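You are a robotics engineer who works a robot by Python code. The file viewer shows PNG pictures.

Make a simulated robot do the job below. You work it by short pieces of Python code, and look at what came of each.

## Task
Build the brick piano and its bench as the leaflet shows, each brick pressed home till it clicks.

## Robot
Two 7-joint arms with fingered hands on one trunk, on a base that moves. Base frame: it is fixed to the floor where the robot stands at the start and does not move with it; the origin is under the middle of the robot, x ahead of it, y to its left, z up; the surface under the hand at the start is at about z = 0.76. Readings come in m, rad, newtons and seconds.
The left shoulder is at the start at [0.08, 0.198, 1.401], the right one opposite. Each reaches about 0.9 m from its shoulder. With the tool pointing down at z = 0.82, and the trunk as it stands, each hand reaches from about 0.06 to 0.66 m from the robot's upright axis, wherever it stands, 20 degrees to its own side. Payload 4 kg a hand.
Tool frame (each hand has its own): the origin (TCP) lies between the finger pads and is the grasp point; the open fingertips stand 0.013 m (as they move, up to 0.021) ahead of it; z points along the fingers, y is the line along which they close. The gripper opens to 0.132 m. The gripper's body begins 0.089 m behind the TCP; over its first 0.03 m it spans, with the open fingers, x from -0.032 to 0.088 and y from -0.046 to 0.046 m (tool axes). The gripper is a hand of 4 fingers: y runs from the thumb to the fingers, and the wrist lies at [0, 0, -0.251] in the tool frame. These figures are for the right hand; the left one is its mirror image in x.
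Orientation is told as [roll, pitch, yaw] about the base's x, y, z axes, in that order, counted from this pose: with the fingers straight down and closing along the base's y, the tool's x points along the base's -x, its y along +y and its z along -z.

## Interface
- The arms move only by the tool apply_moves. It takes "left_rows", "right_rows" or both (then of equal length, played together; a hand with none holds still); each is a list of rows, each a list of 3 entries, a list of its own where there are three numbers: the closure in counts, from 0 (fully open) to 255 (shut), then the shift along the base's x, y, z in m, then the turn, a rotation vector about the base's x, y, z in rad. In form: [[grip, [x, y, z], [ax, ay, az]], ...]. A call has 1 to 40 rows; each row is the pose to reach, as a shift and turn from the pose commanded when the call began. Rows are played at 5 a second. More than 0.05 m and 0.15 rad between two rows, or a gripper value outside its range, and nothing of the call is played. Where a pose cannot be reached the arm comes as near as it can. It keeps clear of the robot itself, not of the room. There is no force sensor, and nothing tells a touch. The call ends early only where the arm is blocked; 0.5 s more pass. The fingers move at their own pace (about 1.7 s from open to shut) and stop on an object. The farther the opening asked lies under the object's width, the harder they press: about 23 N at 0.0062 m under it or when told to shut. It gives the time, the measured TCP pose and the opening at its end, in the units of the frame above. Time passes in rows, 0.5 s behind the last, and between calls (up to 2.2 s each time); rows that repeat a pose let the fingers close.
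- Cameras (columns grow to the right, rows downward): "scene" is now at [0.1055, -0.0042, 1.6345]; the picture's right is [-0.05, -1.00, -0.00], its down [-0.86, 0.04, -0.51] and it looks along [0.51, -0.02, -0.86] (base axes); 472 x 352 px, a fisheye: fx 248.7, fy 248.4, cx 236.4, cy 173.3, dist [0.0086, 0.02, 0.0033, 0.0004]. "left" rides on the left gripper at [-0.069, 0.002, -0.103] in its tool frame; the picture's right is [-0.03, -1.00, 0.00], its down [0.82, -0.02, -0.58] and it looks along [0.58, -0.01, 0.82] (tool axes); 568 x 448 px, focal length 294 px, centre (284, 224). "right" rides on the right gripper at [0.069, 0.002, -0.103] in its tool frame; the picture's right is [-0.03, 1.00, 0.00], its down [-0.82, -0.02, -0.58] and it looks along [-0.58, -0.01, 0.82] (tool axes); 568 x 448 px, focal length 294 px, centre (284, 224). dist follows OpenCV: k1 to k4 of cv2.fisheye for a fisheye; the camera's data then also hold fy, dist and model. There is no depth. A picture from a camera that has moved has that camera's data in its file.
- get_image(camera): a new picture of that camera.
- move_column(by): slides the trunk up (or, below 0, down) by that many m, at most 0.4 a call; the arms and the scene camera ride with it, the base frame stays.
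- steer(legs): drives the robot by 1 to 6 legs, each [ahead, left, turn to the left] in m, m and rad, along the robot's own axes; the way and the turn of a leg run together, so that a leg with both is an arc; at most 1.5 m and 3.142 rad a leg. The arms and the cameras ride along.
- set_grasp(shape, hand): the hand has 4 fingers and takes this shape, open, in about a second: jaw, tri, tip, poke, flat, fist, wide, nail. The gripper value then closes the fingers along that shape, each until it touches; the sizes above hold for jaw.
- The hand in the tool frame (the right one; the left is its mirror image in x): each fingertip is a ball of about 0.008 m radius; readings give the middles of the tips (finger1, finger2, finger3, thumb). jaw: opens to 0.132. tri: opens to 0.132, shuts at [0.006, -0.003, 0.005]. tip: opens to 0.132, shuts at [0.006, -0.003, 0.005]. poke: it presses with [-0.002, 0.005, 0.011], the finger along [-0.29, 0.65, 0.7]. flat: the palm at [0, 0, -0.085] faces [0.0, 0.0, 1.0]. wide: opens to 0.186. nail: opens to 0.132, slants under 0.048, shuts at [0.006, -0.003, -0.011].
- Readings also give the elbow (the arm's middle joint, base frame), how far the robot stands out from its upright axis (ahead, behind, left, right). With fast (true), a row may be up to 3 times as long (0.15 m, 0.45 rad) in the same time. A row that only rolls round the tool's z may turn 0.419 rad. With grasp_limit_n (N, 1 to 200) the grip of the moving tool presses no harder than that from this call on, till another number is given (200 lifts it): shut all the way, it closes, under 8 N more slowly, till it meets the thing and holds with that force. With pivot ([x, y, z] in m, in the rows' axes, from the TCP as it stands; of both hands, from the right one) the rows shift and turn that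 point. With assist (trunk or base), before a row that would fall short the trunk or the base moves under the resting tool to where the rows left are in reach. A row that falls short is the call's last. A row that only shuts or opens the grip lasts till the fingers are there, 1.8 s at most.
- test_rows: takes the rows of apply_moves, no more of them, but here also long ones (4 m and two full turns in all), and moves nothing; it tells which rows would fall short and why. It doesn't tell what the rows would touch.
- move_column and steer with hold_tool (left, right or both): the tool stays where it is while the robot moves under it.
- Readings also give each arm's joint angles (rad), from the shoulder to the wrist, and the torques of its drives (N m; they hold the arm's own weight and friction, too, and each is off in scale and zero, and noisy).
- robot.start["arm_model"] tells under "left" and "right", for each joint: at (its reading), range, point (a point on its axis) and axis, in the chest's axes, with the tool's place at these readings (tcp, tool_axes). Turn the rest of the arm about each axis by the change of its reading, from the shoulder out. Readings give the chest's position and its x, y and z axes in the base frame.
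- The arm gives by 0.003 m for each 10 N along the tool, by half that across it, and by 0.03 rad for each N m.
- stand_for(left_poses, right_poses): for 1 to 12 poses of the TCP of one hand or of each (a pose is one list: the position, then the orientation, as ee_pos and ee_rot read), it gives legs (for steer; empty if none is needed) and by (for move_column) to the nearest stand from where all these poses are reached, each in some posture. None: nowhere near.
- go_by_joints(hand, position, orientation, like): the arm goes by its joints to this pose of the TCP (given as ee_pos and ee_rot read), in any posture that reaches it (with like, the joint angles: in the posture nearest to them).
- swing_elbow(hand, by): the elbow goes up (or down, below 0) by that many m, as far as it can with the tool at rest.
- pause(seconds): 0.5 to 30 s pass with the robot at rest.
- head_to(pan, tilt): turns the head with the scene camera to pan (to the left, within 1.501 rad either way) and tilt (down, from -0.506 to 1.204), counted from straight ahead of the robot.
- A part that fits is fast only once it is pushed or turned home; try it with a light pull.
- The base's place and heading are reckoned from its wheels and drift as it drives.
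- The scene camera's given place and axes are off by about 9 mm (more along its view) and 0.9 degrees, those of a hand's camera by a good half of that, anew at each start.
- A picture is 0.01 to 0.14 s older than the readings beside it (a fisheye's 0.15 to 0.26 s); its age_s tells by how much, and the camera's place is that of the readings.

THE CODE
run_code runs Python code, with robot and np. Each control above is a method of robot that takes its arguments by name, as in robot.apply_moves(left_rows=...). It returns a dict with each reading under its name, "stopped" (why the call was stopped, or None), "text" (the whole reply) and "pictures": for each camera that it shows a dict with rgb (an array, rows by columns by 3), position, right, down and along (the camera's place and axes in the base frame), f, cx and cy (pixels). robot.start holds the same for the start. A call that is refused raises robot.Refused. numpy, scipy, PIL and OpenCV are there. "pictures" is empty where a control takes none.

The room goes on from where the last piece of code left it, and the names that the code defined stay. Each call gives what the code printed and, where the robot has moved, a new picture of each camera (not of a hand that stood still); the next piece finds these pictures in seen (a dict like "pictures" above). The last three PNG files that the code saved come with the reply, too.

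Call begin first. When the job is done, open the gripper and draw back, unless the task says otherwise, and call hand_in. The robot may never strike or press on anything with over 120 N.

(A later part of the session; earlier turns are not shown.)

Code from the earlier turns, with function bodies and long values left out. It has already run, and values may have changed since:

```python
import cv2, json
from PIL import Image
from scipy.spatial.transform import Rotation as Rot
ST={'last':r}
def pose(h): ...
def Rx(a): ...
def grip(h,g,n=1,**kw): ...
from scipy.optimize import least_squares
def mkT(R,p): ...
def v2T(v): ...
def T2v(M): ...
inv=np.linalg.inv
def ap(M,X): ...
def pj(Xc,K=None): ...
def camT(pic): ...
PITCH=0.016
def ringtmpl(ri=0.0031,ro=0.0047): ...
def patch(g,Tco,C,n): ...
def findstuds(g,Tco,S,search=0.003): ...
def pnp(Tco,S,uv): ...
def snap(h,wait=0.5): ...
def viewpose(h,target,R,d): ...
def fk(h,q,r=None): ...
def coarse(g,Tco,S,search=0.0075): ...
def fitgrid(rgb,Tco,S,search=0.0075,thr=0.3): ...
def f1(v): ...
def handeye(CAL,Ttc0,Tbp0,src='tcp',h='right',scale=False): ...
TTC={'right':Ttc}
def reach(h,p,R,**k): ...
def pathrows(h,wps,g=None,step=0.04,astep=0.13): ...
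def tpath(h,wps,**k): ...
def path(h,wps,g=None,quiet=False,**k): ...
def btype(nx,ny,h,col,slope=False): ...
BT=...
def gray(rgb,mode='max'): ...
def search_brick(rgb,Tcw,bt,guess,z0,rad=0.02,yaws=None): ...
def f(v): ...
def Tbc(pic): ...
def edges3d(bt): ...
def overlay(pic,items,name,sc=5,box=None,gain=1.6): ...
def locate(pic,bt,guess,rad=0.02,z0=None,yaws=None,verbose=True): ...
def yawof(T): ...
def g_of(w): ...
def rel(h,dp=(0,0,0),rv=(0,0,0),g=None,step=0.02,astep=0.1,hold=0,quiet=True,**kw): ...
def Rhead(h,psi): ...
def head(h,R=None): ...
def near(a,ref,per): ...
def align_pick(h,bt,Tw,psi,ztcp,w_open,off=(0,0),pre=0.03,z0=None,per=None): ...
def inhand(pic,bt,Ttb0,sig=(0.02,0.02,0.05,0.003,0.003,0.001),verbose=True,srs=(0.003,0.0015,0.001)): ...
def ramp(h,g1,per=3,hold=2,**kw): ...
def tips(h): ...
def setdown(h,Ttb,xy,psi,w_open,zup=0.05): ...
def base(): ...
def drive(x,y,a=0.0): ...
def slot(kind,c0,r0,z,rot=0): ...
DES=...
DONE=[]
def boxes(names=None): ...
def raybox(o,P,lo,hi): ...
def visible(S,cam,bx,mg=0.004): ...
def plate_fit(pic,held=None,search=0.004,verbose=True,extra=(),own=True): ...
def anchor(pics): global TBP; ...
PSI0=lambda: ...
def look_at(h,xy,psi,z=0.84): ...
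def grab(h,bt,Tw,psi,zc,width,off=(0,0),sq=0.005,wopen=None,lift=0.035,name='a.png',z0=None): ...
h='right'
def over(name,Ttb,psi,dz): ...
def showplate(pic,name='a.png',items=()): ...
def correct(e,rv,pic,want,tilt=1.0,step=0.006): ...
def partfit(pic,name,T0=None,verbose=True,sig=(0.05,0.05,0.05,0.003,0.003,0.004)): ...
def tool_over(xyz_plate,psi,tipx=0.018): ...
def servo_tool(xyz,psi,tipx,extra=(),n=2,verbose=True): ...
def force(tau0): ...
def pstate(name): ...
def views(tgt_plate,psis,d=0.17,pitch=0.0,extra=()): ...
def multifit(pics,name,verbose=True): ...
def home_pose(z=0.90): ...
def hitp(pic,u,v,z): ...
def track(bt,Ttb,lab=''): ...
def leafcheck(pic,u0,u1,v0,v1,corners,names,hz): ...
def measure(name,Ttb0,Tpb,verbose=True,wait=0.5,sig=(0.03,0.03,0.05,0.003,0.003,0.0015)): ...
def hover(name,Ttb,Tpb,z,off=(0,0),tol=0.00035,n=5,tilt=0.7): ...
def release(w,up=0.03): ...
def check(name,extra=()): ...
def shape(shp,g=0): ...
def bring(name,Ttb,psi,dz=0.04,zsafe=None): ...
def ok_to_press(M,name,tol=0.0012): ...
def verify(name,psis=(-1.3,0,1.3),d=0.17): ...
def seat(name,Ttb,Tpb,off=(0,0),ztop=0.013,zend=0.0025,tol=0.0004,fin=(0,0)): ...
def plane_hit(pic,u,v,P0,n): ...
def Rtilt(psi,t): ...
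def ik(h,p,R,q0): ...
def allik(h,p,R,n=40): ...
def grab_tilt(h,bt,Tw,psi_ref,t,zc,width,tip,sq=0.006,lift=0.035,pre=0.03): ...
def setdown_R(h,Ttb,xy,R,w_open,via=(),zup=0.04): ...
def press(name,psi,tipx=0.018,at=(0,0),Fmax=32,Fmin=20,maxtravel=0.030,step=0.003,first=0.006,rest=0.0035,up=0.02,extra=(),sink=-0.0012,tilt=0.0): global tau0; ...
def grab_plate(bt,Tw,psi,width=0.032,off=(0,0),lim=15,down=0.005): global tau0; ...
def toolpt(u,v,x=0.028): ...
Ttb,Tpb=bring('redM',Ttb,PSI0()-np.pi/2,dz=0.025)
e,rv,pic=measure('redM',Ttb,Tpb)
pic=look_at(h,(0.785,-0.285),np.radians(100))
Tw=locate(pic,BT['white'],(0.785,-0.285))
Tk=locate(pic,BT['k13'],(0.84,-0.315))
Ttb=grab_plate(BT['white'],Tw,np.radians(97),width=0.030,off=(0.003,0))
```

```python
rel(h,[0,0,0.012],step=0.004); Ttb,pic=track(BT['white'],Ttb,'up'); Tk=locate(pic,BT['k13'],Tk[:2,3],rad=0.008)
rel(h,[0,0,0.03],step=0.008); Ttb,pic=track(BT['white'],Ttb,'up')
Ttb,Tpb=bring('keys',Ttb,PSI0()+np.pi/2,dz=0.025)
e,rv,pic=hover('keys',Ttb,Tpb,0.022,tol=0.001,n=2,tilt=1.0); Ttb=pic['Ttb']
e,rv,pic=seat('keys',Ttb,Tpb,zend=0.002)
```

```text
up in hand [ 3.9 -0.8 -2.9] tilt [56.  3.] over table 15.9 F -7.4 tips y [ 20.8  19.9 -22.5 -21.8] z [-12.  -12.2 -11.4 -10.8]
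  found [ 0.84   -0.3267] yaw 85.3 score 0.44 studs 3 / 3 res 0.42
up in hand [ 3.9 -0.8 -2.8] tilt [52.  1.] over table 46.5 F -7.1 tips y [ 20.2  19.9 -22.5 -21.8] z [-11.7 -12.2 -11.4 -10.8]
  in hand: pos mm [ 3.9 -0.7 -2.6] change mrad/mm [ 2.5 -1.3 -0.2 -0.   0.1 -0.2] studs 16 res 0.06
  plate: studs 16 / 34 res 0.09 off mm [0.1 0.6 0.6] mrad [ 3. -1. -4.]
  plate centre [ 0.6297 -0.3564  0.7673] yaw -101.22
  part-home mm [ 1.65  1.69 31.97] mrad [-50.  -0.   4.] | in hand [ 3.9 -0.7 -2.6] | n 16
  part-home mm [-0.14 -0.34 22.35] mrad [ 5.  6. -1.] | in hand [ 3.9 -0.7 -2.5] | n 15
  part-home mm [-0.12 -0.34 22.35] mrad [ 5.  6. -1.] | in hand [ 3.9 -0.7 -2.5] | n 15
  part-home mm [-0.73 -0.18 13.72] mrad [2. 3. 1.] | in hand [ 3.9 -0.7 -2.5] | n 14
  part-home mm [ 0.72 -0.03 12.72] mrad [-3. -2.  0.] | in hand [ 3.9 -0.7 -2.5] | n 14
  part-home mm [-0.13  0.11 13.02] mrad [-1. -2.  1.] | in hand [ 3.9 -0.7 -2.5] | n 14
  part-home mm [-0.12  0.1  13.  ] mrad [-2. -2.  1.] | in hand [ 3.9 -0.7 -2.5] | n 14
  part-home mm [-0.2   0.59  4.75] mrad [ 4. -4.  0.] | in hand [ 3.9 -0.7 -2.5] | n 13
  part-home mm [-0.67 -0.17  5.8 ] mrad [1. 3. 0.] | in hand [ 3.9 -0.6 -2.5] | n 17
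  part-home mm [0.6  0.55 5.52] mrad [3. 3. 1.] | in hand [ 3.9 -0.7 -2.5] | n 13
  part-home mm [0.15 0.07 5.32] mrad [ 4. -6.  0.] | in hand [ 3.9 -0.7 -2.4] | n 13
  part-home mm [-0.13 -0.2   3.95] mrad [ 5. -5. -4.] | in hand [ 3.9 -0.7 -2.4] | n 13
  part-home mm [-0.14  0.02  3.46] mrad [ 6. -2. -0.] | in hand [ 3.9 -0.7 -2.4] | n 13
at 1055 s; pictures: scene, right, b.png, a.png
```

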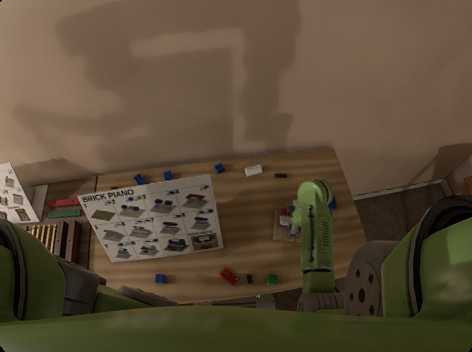

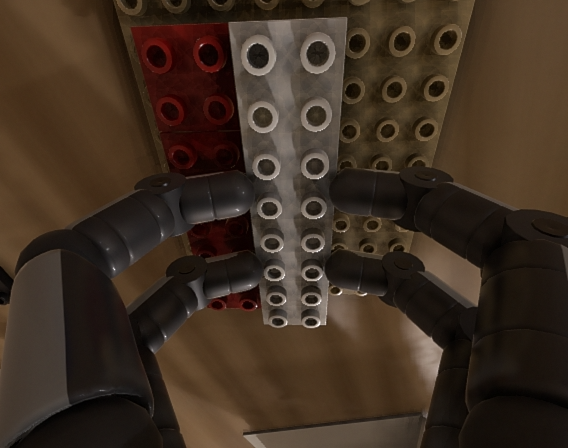

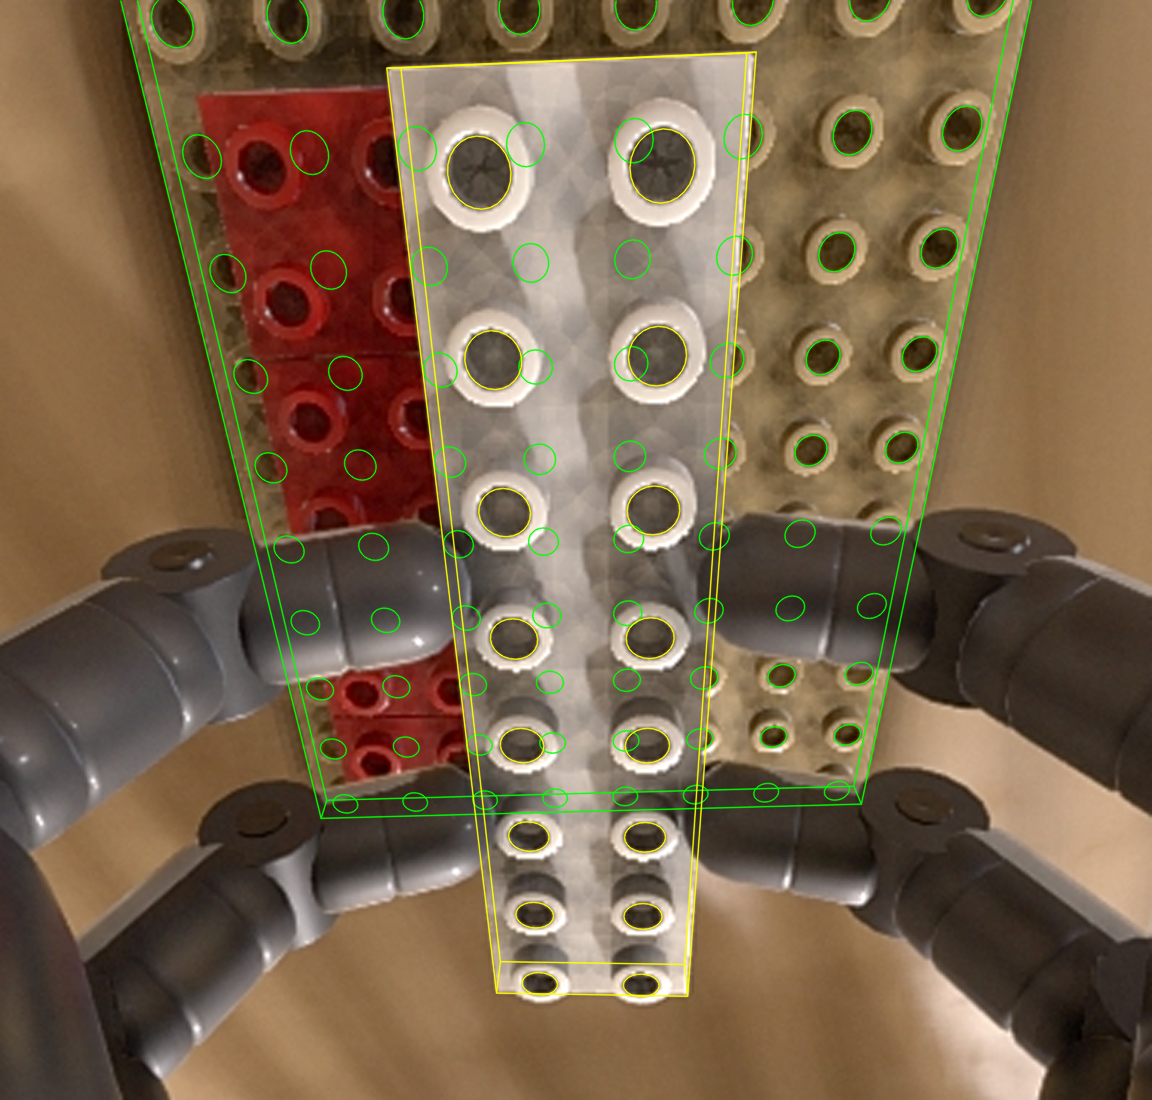

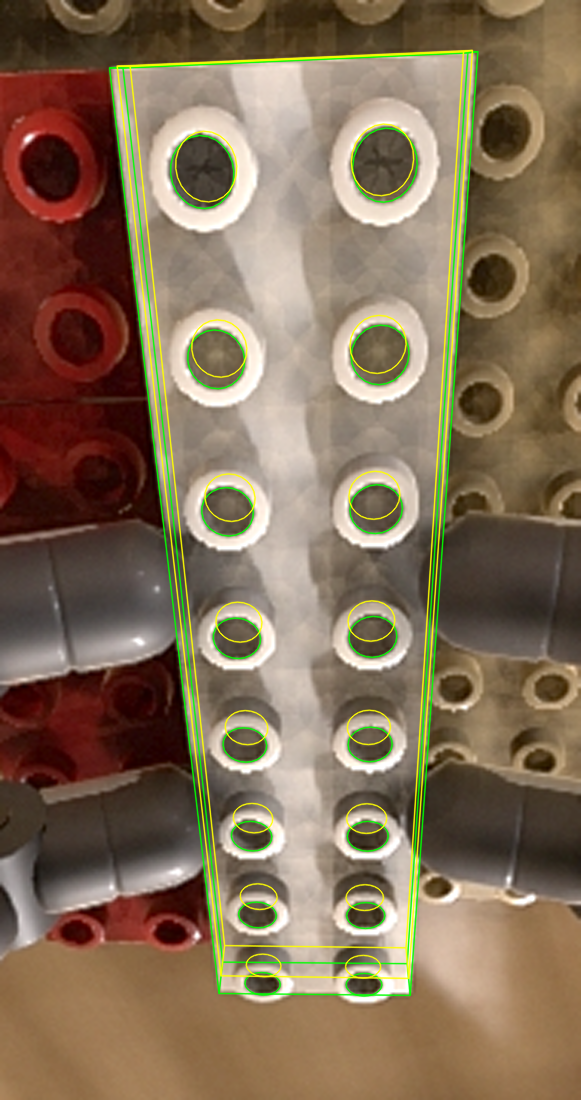

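```python
release(0.044,up=0.035); M,pic=check('keys')
if ok_to_press(M,'keys',0.0012):
    rel(h,[0,0,0.015]); shape('jaw',255); pic=press('keys',PSI0()+np.pi/2,tipx=0,at=(0,-0.001),sink=-0.0004,Fmin=24); grip(h,g_of(0.08),2); V,M=verify('keys',(1.3,0,-1.3),d=0.19)
```

```text
keys vs home mm [-0.02  0.09  3.36] mrad [ 2.  1. -1.] studs 16
   stud offsets: lateral max 0.11, z 3.31..3.42
    6:(-0.1 -0.5 3.1) 7N | 9:(-0.1 -0.4 2.8) 10N | 12:(-0.1 -0.1 0.3) 11N | 15:(-0.1 -0.1 -0.5) 15N | 18:(-0.1 0.4 -0.7) 19N | 21:(-0.2 1.0 -1.0) 25N
right t 1082.2 pos [0.6047, -0.3803, 0.8502] rot [-0.003, 0.002, 0.722] w 0.0805 stopped stopped in row 5 (right hand): the arm was blocked (arm near the robot's body); the commanded pose is now the measured one
  ! stopped in row 5 (right hand): the arm was blocked (arm near the robot's body); the commanded pose is now the measured one
right t 1083.8 pos [0.6077, -0.3735, 0.851] rot [-0.008, 0.006, 0.503] w 0.0805 stopped stopped in row 4 (right hand): the arm was blocked (arm near the robot's body); the commanded pose is now the measured one
  ! stopped in row 4 (right hand): the arm was blocked (arm near the robot's body); the commanded pose is now the measured one
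keys vs home mm [-0.07  0.18 -0.07] mrad [ 1. -1. -1.] stud z -0.11 -0.04 res 0.06 n [16, 16, 16]
  plate centre [ 0.6274 -0.3566  0.7674] yaw -100.92
at 1084 s; pictures: scene, right, a.png
```

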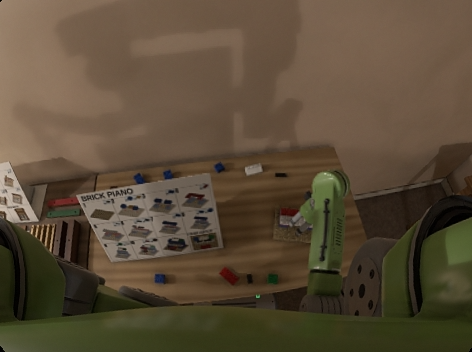

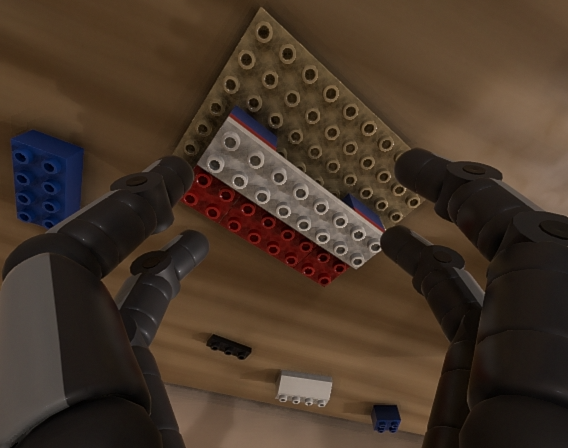

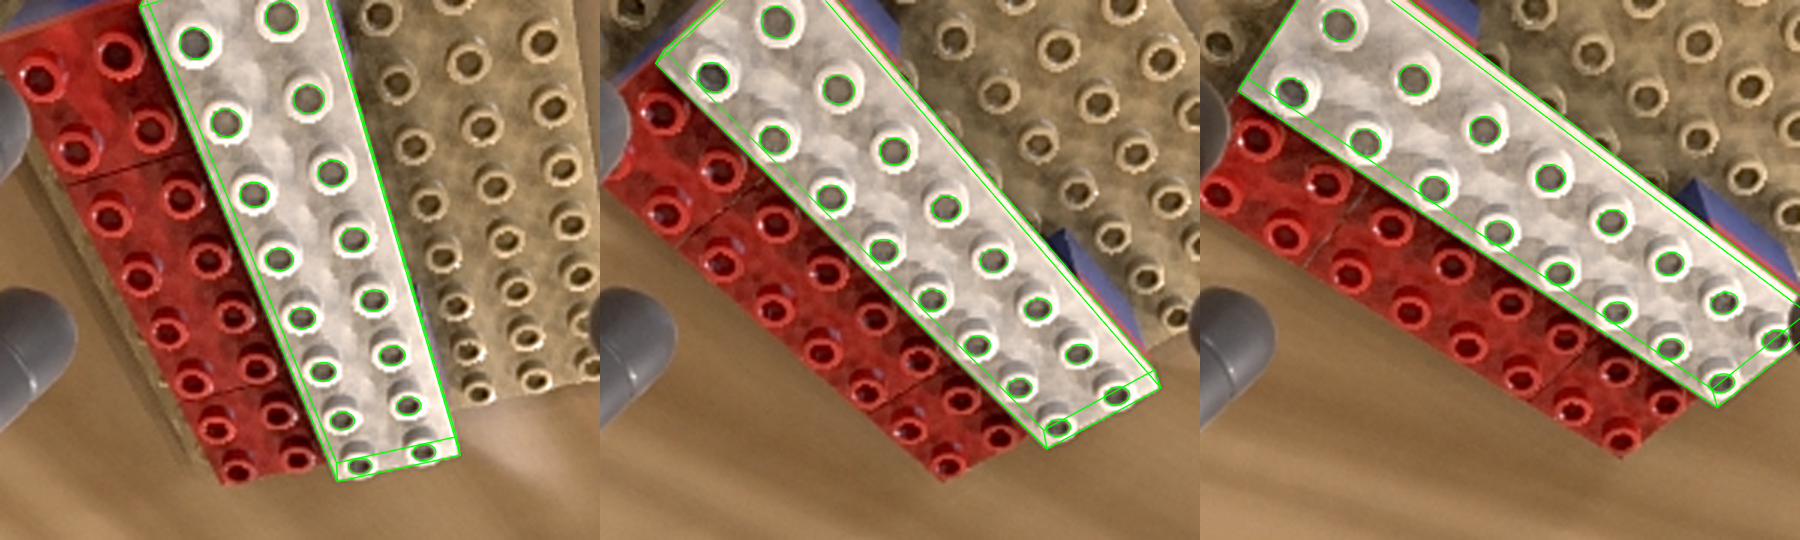

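```python
DONE.append('keys')
r=ST['last']; print(r['right_joint angles'],r['right_elbow'],r['chest position'],r['right_joint torques'])
_path=path
def path(*a,**k):
    r=_path(*a,**k)
    if r['stopped']: raise RuntimeError(r['stopped'])
    return r
p,R=pose(h); r=path(h,[([0.69,-0.37,0.87],R)],step=0.02); print(r['right_joint angles'],r['right_elbow'])
r=path(h,[([0.70,-0.34,0.89],Rhead(h,0))]); print(r['right_joint angles'],r['right_elbow'])
```

```text
[0.229, -0.716, 0.984, 1.435, 0.707, -2.1, -1.592] [0.3063, -0.2981, 1.0977] [0.2605, -0.1092, 1.3781] [-0.47, 4.33, 8.42, 7.48, 0.01, -0.07, -0.09]
right t 1086.4 pos [0.6887, -0.3699, 0.8686] rot [-0.008, 0.006, 0.505] w 0.0805 stopped None
[0.166, -0.45, 1.014, 1.183, 0.75, -2.171, -1.487] [0.3879, -0.3185, 1.1009]
right t 1087.6 pos [0.7002, -0.3392, 0.8916] rot [-0.004, -0.001, -0.003] w 0.0805 stopped None
[0.08, -0.478, 1.155, 1.089, 0.771, -2.199, -0.876] [0.3928, -0.312, 1.12]
at 1088 s; pictures: scene, right
```

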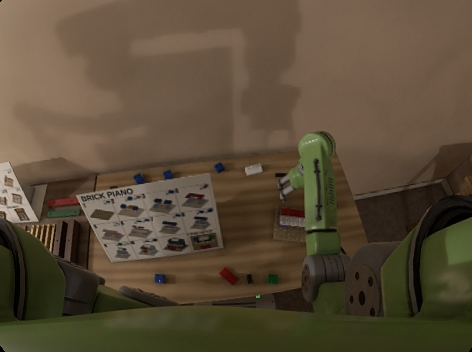

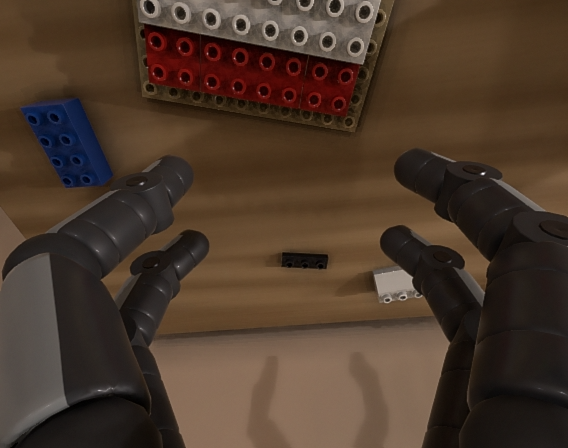

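```python
from scipy.ndimage import map_coordinates
def solid(bt):
    a=bt['nx']*PITCH/2-0.0002; b=bt['ny']*PITCH/2-0.0002; hh=bt['h']
    prof=[(-b,0),(b,0),(b,hh),(0,hh),(-b,bt.get('lip',0.0036))] if bt['slope'] else [(-b,0),(b,0),(b,hh),(-b,hh)]
    n=len(prof); Vv=np.array([(x,y,z) for x in(-a,a) for y,z in prof])
    Fs=[list(range(n)),list(range(n,2*n))]+[[i,(i+1)%n,n+(i+1)%n,n+i] for i in range(n)]
    return Vv,Fs
def edges3d(bt):
    Vv,Fs=solid(bt); E={tuple(sorted((f[i],f[(i+1)%len(f)]))) for f in Fs for i in range(len(f))}
    return np.array([(Vv[i],Vv[j]) for i,j in sorted(E)])
def silh(bt,cam):
    Vv,Fs=solid(bt); cen=Vv.mean(0); cnt={}
    for f in Fs:
        P=Vv[f]; n=np.cross(P[1]-P[0],P[2]-P[1]); n*=np.sign(n@(P[0]-cen))
        if n@(cam-P[0])>0:
            for i in range(len(f)): k=tuple(sorted((f[i],f[(i+1)%len(f)]))); cnt[k]=cnt.get(k,0)+1
    return [(Vv[i],Vv[j]) for (i,j),c in cnt.items() if c==1]
def fingermask(h,Tct):
    m=np.zeros((448,568),np.uint8); nail=ST['last'][h+'_shape']=='nail'
    for t in np.array(ST['last'][h+'_fingertips']):
        sg=np.sign(t[1]); dip=t+([0,sg*0.02,-0.011] if nail else [0,sg*0.014,-0.02]); pip=dip+[0,sg*0.012,-0.03]
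        for A,B,r in ((t,dip,0.0095),(dip,pip,0.012)):
            for k in np.linspace(0,1,8):
                X=ap(Tct,A+(B-A)*k); q=pj(X); cv2.circle(m,(int(q[0]),int(q[1])),int(r/X[2]*293.7+2),1,-1)
    return m
def edgeobs(rgb,Tco,bt,mask,rng_px=3.0,thr=0.05):
    L=np.log(rgb.astype(np.float32)+10); cam=inv(Tco)[:3,3]; P=[];N=[];Q=[]
    sd=pj(ap(Tco,bt['S'])); rs=0.0056/ap(Tco,bt['S'])[:,2]*293.7
    ts=np.arange(-rng_px-0.5,rng_px+0.51,0.25)
    for A,B in silh(bt,cam):
        ln=np.linalg.norm(B-A); qa,qb=pj(ap(Tco,A)),pj(ap(Tco,B)); d=qb-qa
        if np.linalg.norm(d)<4: continue
        n=np.array([-d[1],d[0]])/np.linalg.norm(d); cnt=max(2,int(np.linalg.norm(d)/3))
        for k in (np.arange(cnt)+0.7)/(cnt+0.4):
            X=A+(B-A)*k; q=pj(ap(Tco,X))
            if not(5<q[0]<563 and 5<q[1]<443) or (mask is not None and mask[int(q[1]),int(q[0])]) or (np.linalg.norm(sd-q,axis=1)<rs).any(): continue
            pts=q+ts[:,None]*n
            pr_=np.stack([map_coordinates(rgb[...,c].astype(np.float32),[pts[:,1],pts[:,0]],order=1) for c in range(3)],1)
            g=np.linalg.norm(pr_[4:]-pr_[:-4],axis=1); i=np.argmax(g)
            if g[i]<12 or i==0 or i==len(g)-1: continue
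            w=np.maximum(g-0.6*g[i],0)*(np.abs(np.arange(len(g))-i)<=5); t=(w*ts[2:-2]).sum()/w.sum()
            P.append(X);N.append(n);Q.append(q+t*n)
    return np.array(P).reshape(-1,3),np.array(N).reshape(-1,2),np.array(Q).reshape(-1,2)
_inhand=inhand
def inhand(pic,bt,Ttb0,sig=(0.02,0.02,0.05,0.003,0.003,0.001),verbose=True,srs=(0.003,0.0015,0.001)):
    if not(bt['ny']==1 or bt['slope']): return _inhand(pic,bt,Ttb0,sig,verbose,srs)
    Tct=inv(TTC[pic['h']]); g=gray(pic['rgb']); Ttb=Ttb0.copy(); mask=fingermask(pic['h'],Tct); sig=np.array(sig); sig[0]=max(sig[0],0.05) if sig[0]>0.005 else sig[0]
    for it,sr in enumerate(list(srs)+[0.001]):
        d=findstuds(g,Tct@Ttb,bt['S'],sr); ok=d[:,2]>0.28
        if ok.sum()<2: print('  too few studs',d[:,2].round(2)); return Ttb
        P,N,Q=edgeobs(pic['rgb'],Tct@Ttb,bt,mask) if it>0 else (np.zeros((0,3)),np.zeros((0,2)),np.zeros((0,2)))
        def f(v):
            T=Tct@Ttb0@v2T(v)
            return np.r_[((pj(ap(T,bt['S'][ok]))-d[ok,:2])/0.2).ravel(),((pj(ap(T,P))-Q)*N).sum(1)/0.6,v/sig]
        o=least_squares(f,np.zeros(6),x_scale=sig,loss='soft_l1',f_scale=1.5); Ttb=Ttb0@v2T(o.x)
    if verbose: print('  in hand: pos mm',(Ttb[:3,3]*1000).round(1),'change',(o.x*1000).round(1),'studs',ok.sum(),'edge pts',len(P),'edge res',(np.median(np.abs(o.fun[2*ok.sum():-6]))*0.6).round(2) if len(P) else None)
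    return Ttb
r=drive(0.29,-0.11)
shape('nail',g_of(0.028))
pic=look_at(h,(0.838,-0.326),np.radians(85)); Tw=locate(pic,BT['k13'],(0.838,-0.326))
T_=inhand(pic,BT['k13'],inv(pic['Tbt'])@Tw,sig=(0.1,0.1,0.05,0.003,0.003,0.002))
overlay(pic,[(inv(TTC[h])@T_,BT['k13'])],'a.png',8,gain=2.2);
```

```text
base [0.2909, -0.1086, -0.002] None
  found [ 0.839 -0.328] yaw 85.0 score 0.43 studs 3 / 3 res 0.07
  in hand: pos mm [-34.3  -1.5  79.8] change [-59.9  -0.8  -1.9   0.5  -0.6  -1. ] studs 3 edge pts 46 edge res 0.26
at 1096 s; pictures: scene, right, left, a.png
```

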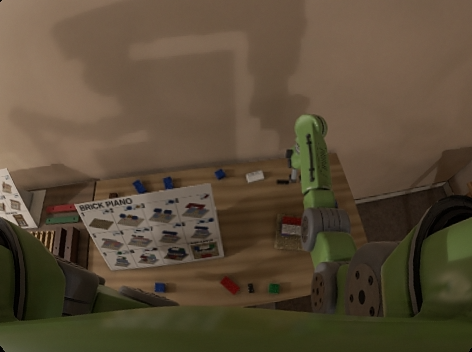

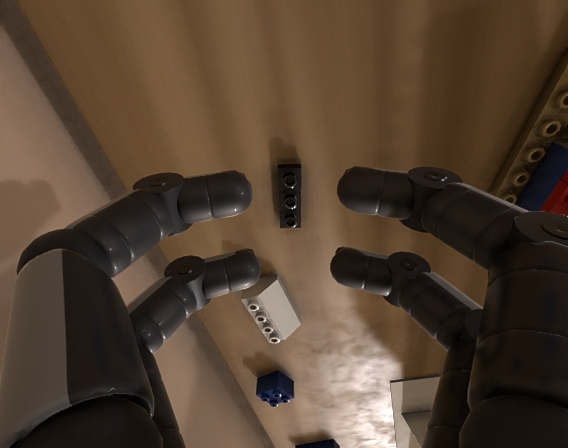

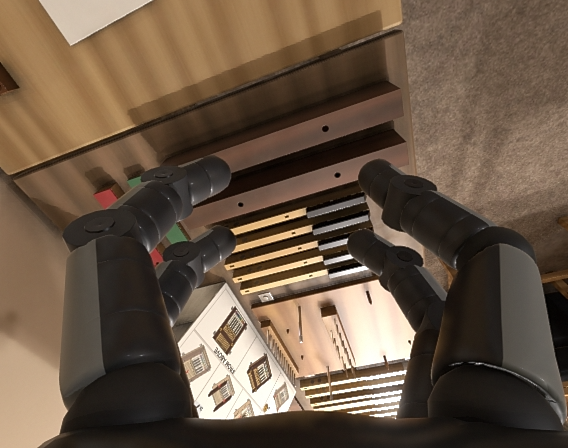

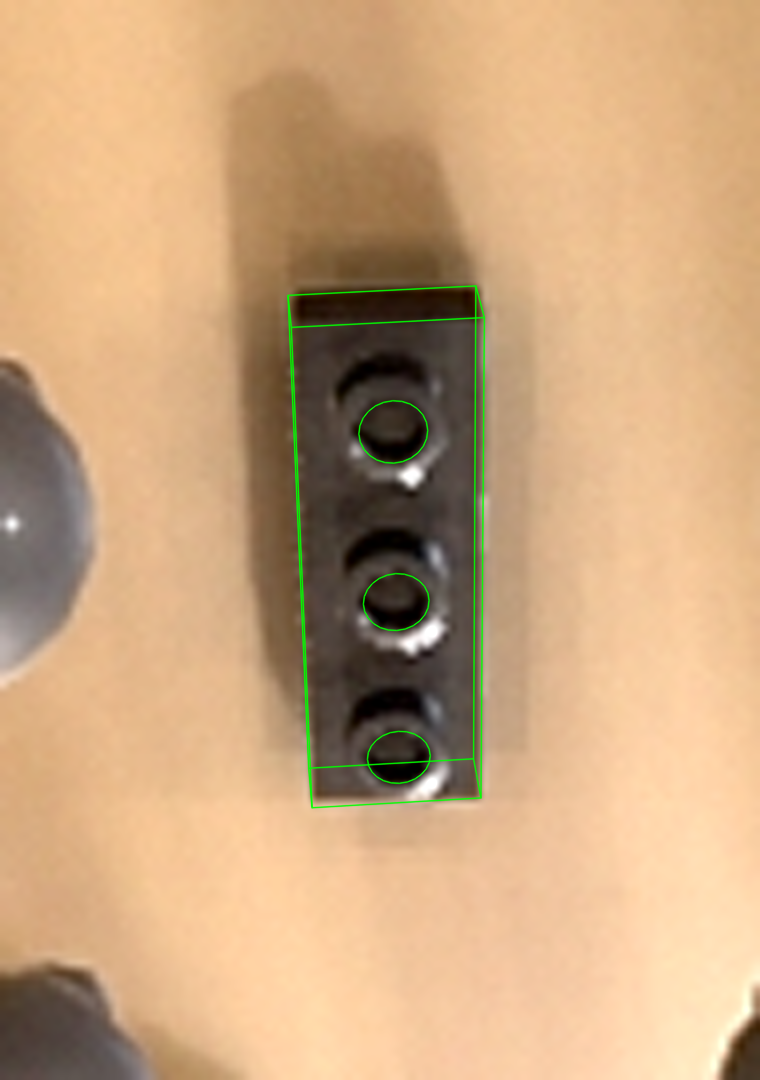

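```python
def fit_se(rgb,Tco0,bt,mask,sig,srs=(0.003,0.0015,0.001,0.001)):
    g=gray(rgb); T=Tco0.copy(); sig=np.array(sig,float); ss=0.45 if bt['col']=='black' else 0.2
    for it,sr in enumerate(srs):
        d=findstuds(g,T,bt['S'],sr); ok=d[:,2]>0.25
        if it==0 and ok.sum()<1: print('  too few studs',d[:,2].round(2)); return None,None
        P,N,Q=edgeobs(rgb,T,bt,mask,rng_px=4 if it==1 else 2.5) if it>0 else (np.zeros((0,3)),np.zeros((0,2)),np.zeros((0,2)))
        def f(v):
            T_=Tco0@v2T(v)
            return np.r_[((pj(ap(T_,bt['S'][ok]))-d[ok,:2])/ss).ravel(),((pj(ap(T_,P))-Q)*N).sum(1)/0.5,v/sig]
        o=least_squares(f,np.zeros(6),x_scale=sig,loss='soft_l1',f_scale=1.5); T=Tco0@v2T(o.x)
    return T,'change %s studs %d edge pts %d res %.2f'%((o.x*1000).round(1),ok.sum(),len(P),np.median(np.abs(o.fun[2*ok.sum():-6]))*0.5 if len(P) else -1)
def inhand(pic,bt,Ttb0,sig=(0.02,0.02,0.05,0.003,0.003,0.001),verbose=True,srs=(0.003,0.0015,0.001)):
    if not(bt['ny']==1 or bt['slope']): return _inhand(pic,bt,Ttb0,sig,verbose,srs)
    Tct=inv(TTC[pic['h']]); sig=np.array(sig); sig[:2]=np.minimum(sig[:2],0.05)
    T,txt=fit_se(pic['rgb'],Tct@Ttb0,bt,fingermask(pic['h'],Tct),sig,srs=(srs[0],0.0015,0.001,0.001))
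    if T is None: return Ttb0
    Ttb=inv(Tct)@T
    if verbose: print('  in hand: pos mm',(Ttb[:3,3]*1000).round(1),txt)
    return Ttb
Ttb=grab_plate(BT['k13'],Tw,np.radians(85),width=0.016)
overlay(snap(h),[(inv(TTC[h])@Ttb,BT['k13'])],'a.png',8,gain=2.2);
```

```text
found [ 0.8395 -0.3271] yaw 85.0 score 0.48 studs 3 / 3 res 0.03
  corr mm [  0.9  -1.  -20.4] mrad [-1. -2. -6.]
  found [ 0.8388 -0.3283] yaw 85.0 score 0.49 studs 3 / 3 res 0.1
  corr mm [0.4 1.1 0.3] mrad [ 1. -0.  3.]
down in hand [ 0.2  1.3 -3.8] tilt [-27.  22.] over table 0.7 F 4.3 tips y [ 21.5  22.3 -21.5 -22.2] z [-11.4 -11.8 -11.4 -11.1]
shut in hand [ 1.2 -0.3 -5.4] tilt [-15.  19.] over table 2.0 F 3.2 tips y [ 13.1  12.7 -12.3 -13.6] z [-12.  -12.4 -10.6 -12. ]
lift in hand [ 1.3 -0.3 -5.4] tilt [-7. 17.] over table 1.3 F 2.6 tips y [ 12.3  12.7 -12.3 -13.6] z [-12.5 -12.4 -10.6 -12. ]
lift in hand [ 1.  -0.4 -4.8] tilt [-17.   2.] over table 2.5 F -0.2 tips y [ 12.3  12.7 -12.3 -13.6] z [-10.9 -12.4 -10.6 -12. ]
lift in hand [ 0.9 -0.3 -4.6] tilt [-4.  1.] over table 4.7 F -0.5 tips y [ 12.3  12.7 -12.3 -13.6] z [-10.9 -12.4 -10.6 -12. ]
lift in hand [ 0.3 -0.4 -3.5] tilt [-20. -10.] over table 4.8 F 0.0 tips y [ 12.3  12.7 -12.3 -13.6] z [-10.9 -12.4 -10.6 -12. ]
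hold in hand [ 0.3 -0.4 -3.7] tilt [-14. -13.] over table 7.7 F -0.1 tips y [ 12.3  12.7 -12.3 -13.6] z [-10.9 -12.4 -10.6 -12. ]
hold in hand [ 0.2 -0.4 -3.6] tilt [-23. -13.] over table 6.1 F -0.1 tips y [ 12.3  12.7 -12.3 -13.6] z [-10.9 -12.4 -10.6 -12. ]
hold in hand [ 0.3 -0.4 -3.5] tilt [-27. -16.] over table 7.6 F -0.5 tips y [ 13.   12.7 -12.3 -13.4] z [-11.1 -12.4 -10.6 -12.2]
at 1116 s; pictures: scene, right, a.png
```

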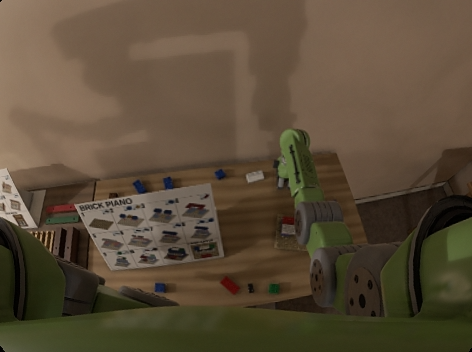

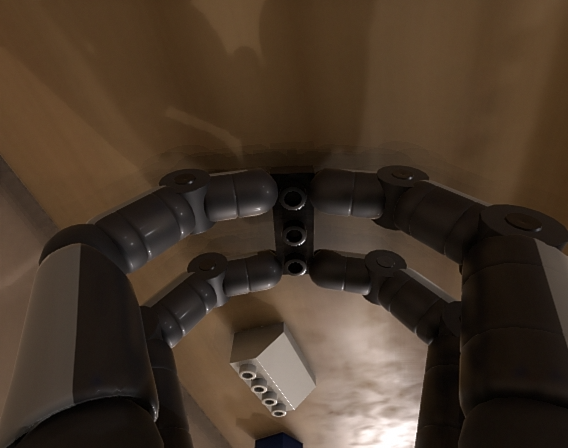

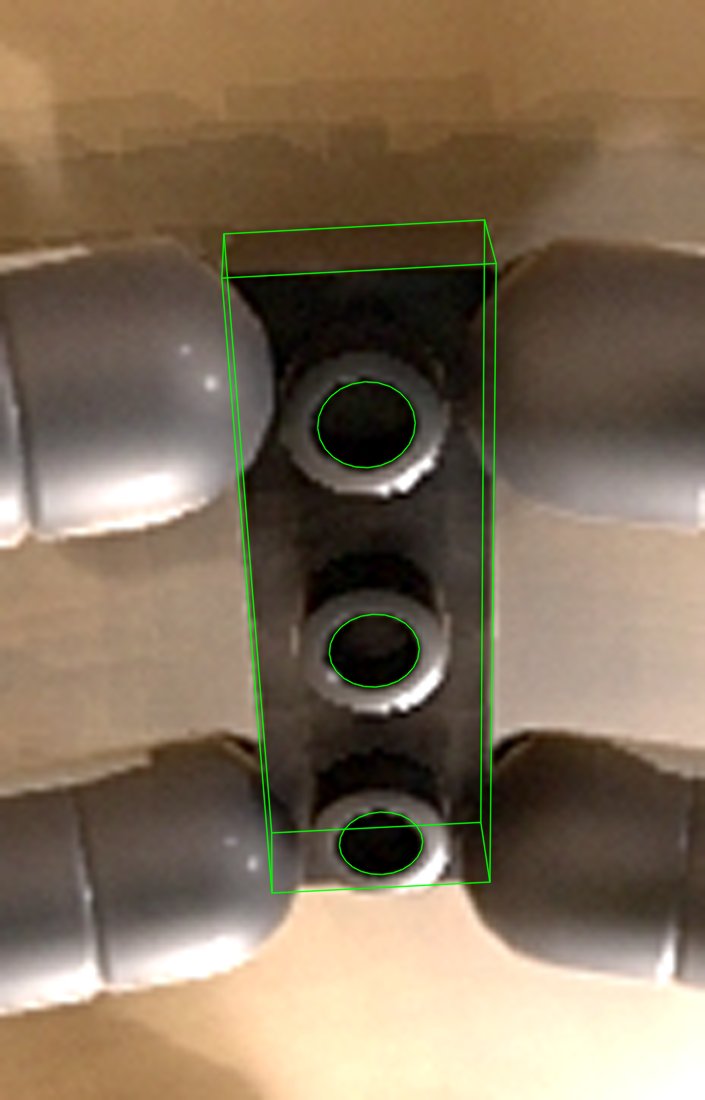

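```python
rel(h,[0,0,0.03],step=0.006); rel(h,[-0.04,0,0.035],step=0.012)
r=drive(0.16,-0.11)
Ttb,Tpb=bring('k13',Ttb,PSI0()+np.pi/2,dz=0.025)
e,rv,pic=hover('k13',Ttb,Tpb,0.013,tol=0.0008,n=2,tilt=0.3)
e,rv,pic=hover('k13',Ttb,Tpb,0.0058,tol=0.0004,n=4,tilt=0.3)
overlay(pic,[(inv(TTC['right'])@pic['Ttb'],BT['k13']),(pic['Tcp']@Tpb@mkT(np.eye(3),[0,0,e[2]]),BT['k13'])],'a.png',8,gain=2);
```

```text
base [0.1633, -0.1128, 0.002] None
  in hand: pos mm [ 0.6 -0.7 -3.2] change [-8.3 -2.3  0.7 -0.3 -0.3 -0.3] studs 3 edge pts 32 res 0.28
  plate: studs 25 / 48 res 0.09 off mm [ 1.2 -0.3 -0.2] mrad [ 1. -1. -2.]
  plate centre [ 0.6269 -0.3577  0.7672] yaw -101.02
  part-home mm [-0.38 -0.16 35.18] mrad [37. 27.  5.] | in hand [ 0.4 -0.7 -3. ] | n 26
  part-home mm [ 1.02  0.58 12.38] mrad [ 31.  13. -12.] | in hand [ 0.6 -0.7 -3.1] | n 27
  part-home mm [-0.54  0.02 12.77] mrad [24. 11. -4.] | in hand [ 0.5 -0.7 -3. ] | n 26
  part-home mm [-0.56  0.08 12.78] mrad [24. 11. -5.] | in hand [ 0.5 -0.7 -2.9] | n 26
  part-home mm [-0.87  0.08  6.58] mrad [22.  3.  7.] | in hand [ 0.6 -0.8 -3.2] | n 26
  part-home mm [-0.25 -0.12  6.47] mrad [16. -0. -3.] | in hand [ 0.8 -0.9 -3.4] | n 26
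at 1130 s; pictures: scene, right, left, b.png, a.png
```

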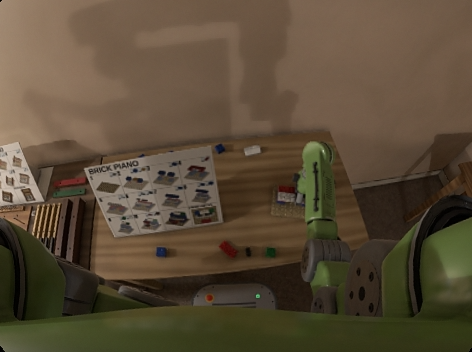

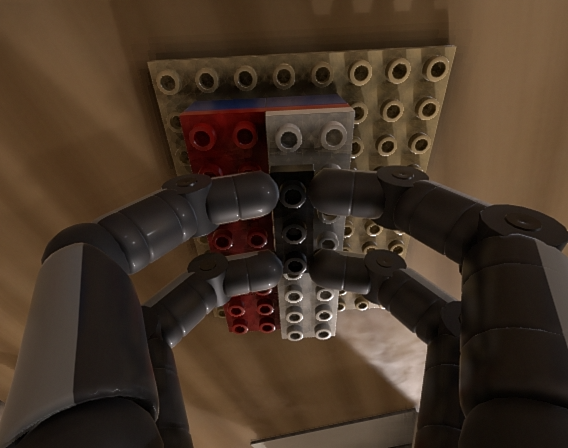

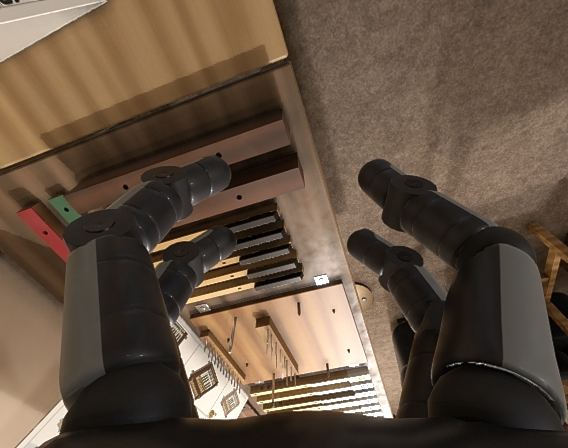

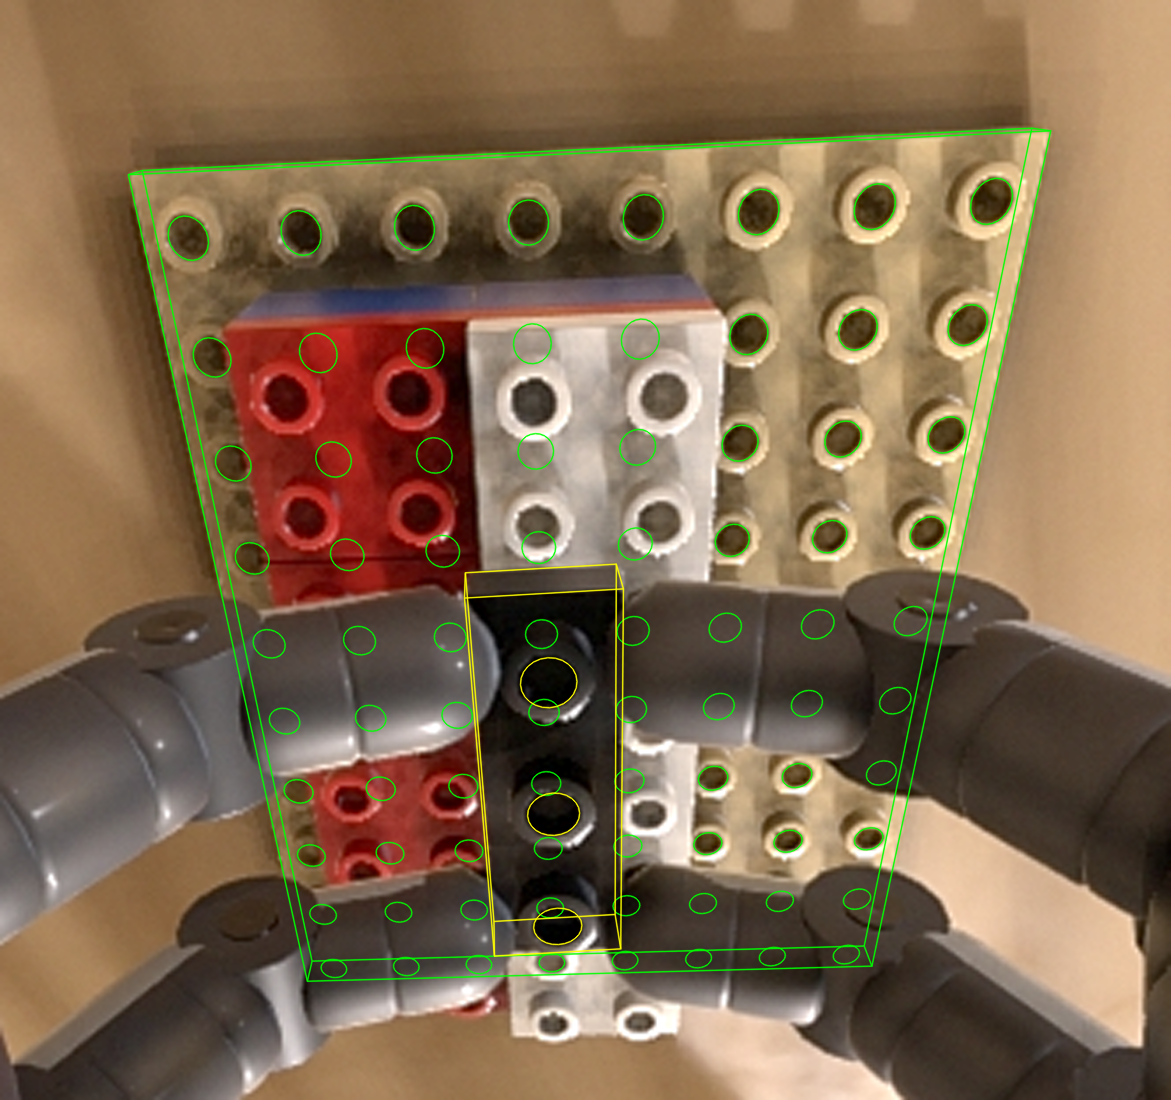

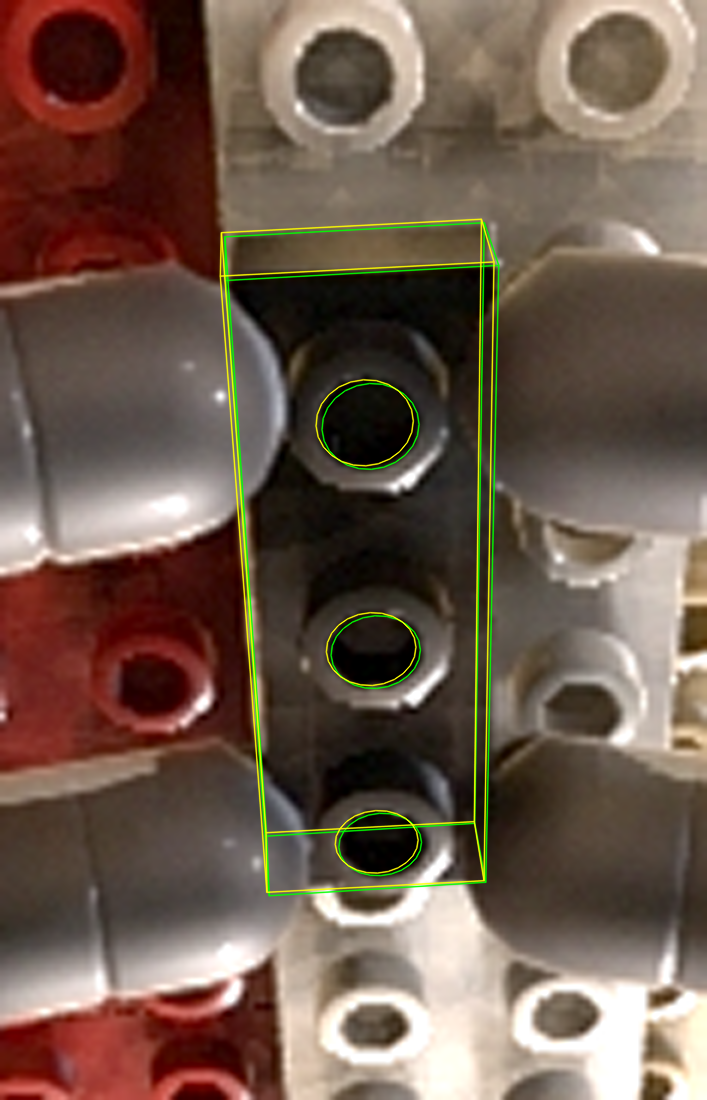

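```python
correct(e,rv,pic,[0,0,0.0042],tilt=0); e,rv,pic=measure('k13',Ttb,Tpb)
if np.abs(e[:2]).max()>0.0005: correct(e,rv,pic,[0,0,0.0042],tilt=0); e,rv,pic=measure('k13',Ttb,Tpb)
rel(h,[0,0,0.002-e[2]]); e,rv,pic=measure('k13',Ttb,Tpb)
def sefit(pics,name,T0=None,verbose=True):
    """part on the build from studs and outline, over several views"""
    bt=DES[name]['bt']; H=DES[name]['T']; M=H.copy() if T0 is None else T0.copy(); ss=0.45 if bt['col']=='black' else 0.2
    for it,sr in enumerate((0.004,0.0015,0.001,0.001)):
        obs=[]
        for p in pics:
            T=p['Tcp']@M; d=findstuds(gray(p['rgb']),T,bt['S'],sr); ok=d[:,2]>0.28
            E=edgeobs(p['rgb'],T,bt,p.get('mask'),rng_px=2.5) if it>0 else (np.zeros((0,3)),np.zeros((0,2)),np.zeros((0,2)))
            obs.append((p['Tcp'],d,ok,E))
        def f(v):
            out=[v[:3]/0.05,v[3:]/0.004]
            for Tcp,d,ok,(P,N,Q) in obs:
                T=Tcp@H@v2T(v); out+=[((pj(ap(T,bt['S'][ok]))-d[ok,:2])/ss).ravel(),((pj(ap(T,P))-Q)*N).sum(1)/1.0]
            return np.concatenate(out)
        o=least_squares(f,T2v(inv(H)@M),x_scale=[.01]*3+[.0003]*3,loss='cauchy',f_scale=1.5); M=H@v2T(o.x)
    zs=(ap(M,bt['S'])-ap(H,bt['S']))*1000
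    if verbose: print(name,'vs home mm',((M[:3,3]-H[:3,3])*1000).round(2),'mrad',(Rot.from_matrix(M[:3,:3]@H[:3,:3].T).as_rotvec()*1000).round(0),'studs off',zs.round(2).tolist(),'n',[int(x[2].sum()) for x in obs])
    return M
def verify_se(name,psis,z0=0.0,d=0.15):
    V=views(DES[name]['T'][:3,3]+[0,0,DES[name]['bt']['h']],psis,d=d,extra=[name]); M=sefit(V,name,DES[name]['T']@mkT(np.eye(3),[0,0,z0]))
    ims=[overlay(p,[(p['Tcp']@M,DES[name]['bt']),(p['Tcp']@DES[name]['T'],DES[name]['bt'])][:2 if z0==0 else 1],None,4,box=(209,149,359,299),gain=2) for p in V]
    Image.fromarray(np.hstack(ims)).save('a.png'); anchor(V)
    return V,M
release(0.028,up=0.035); rel(h,[0,0,0.015]); shape('jaw',g_of(0.08))
V,M=verify_se('k13',(1.4,0,-1.4),z0=0.0034)
```

```text
part-home mm [ 0.69 -0.15  5.78] mrad [17. -9.  0.] | in hand [ 1.3 -0.8 -4.5] | n 26
  part-home mm [ 0.6  -0.05  5.36] mrad [ 30. -16.   1.] | in hand [ 1.2 -0.8 -4.4] | n 26
  part-home mm [0.35 0.13 4.54] mrad [117. -18.  -7.] | in hand [ 1.  -0.7 -4.3] | n 27
k13 vs home mm [0.06 0.49 2.71] mrad [184. -14.  -1.] studs off [[-0.08, -1.37, 2.31], [-0.09, -1.41, 2.53], [-0.09, -1.44, 2.75]] n [3, 3, 3]
  plate centre [ 0.6255 -0.3578  0.7673] yaw -101.31
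at 1147 s; pictures: scene, right, a.png
```

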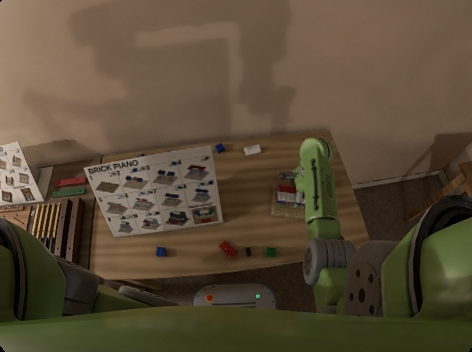

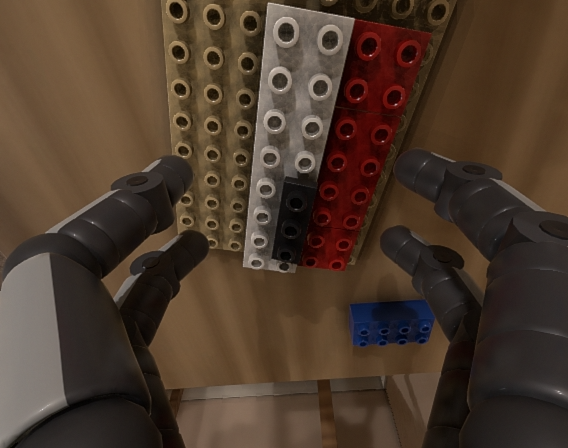

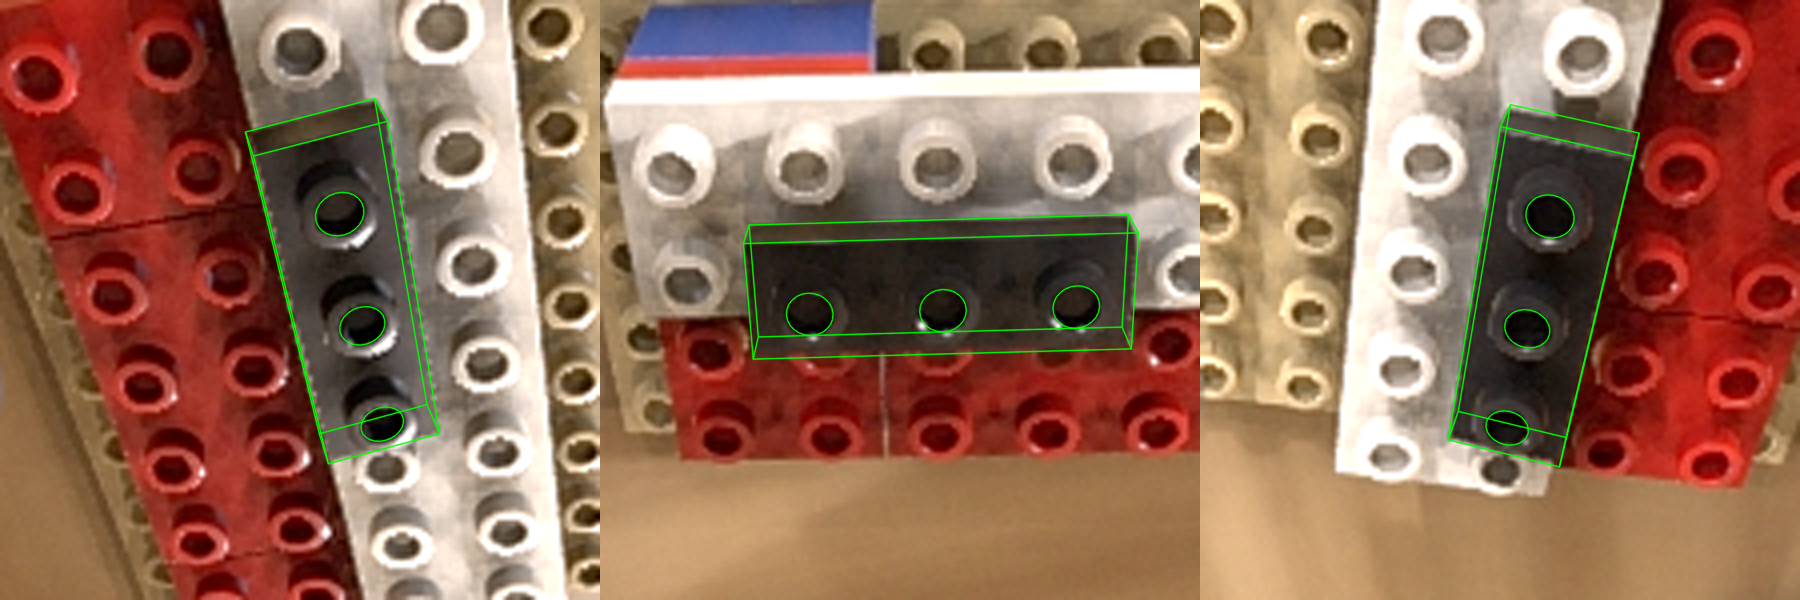

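```python
shape('jaw',255); pic=press('k13',PSI0()+np.pi/2,tipx=0,at=(0,0.0005),sink=-0.0001,Fmin=16,Fmax=22,rest=0.0035); grip(h,g_of(0.08),2)
V,M=verify_se('k13',(1.4,0,-1.4))
```

```text
6:(0.3 0.2 2.7) 4N | 9:(0.4 1.5 1.0) 7N | 12:(0.3 1.3 0.2) 9N | 15:(0.2 1.2 -0.0) 15N | 18:(0.2 1.1 -0.2) 19N
k13 vs home mm [ 0.1   0.67 -0.05] mrad [54. -7.  6.] studs off [[0.03, 0.02, -0.18], [0.02, 0.11, -0.06], [0.02, 0.2, 0.06]] n [3, 3, 3]
  plate centre [ 0.6247 -0.3582  0.7674] yaw -101.59
at 1181 s; pictures: scene, a.png
```

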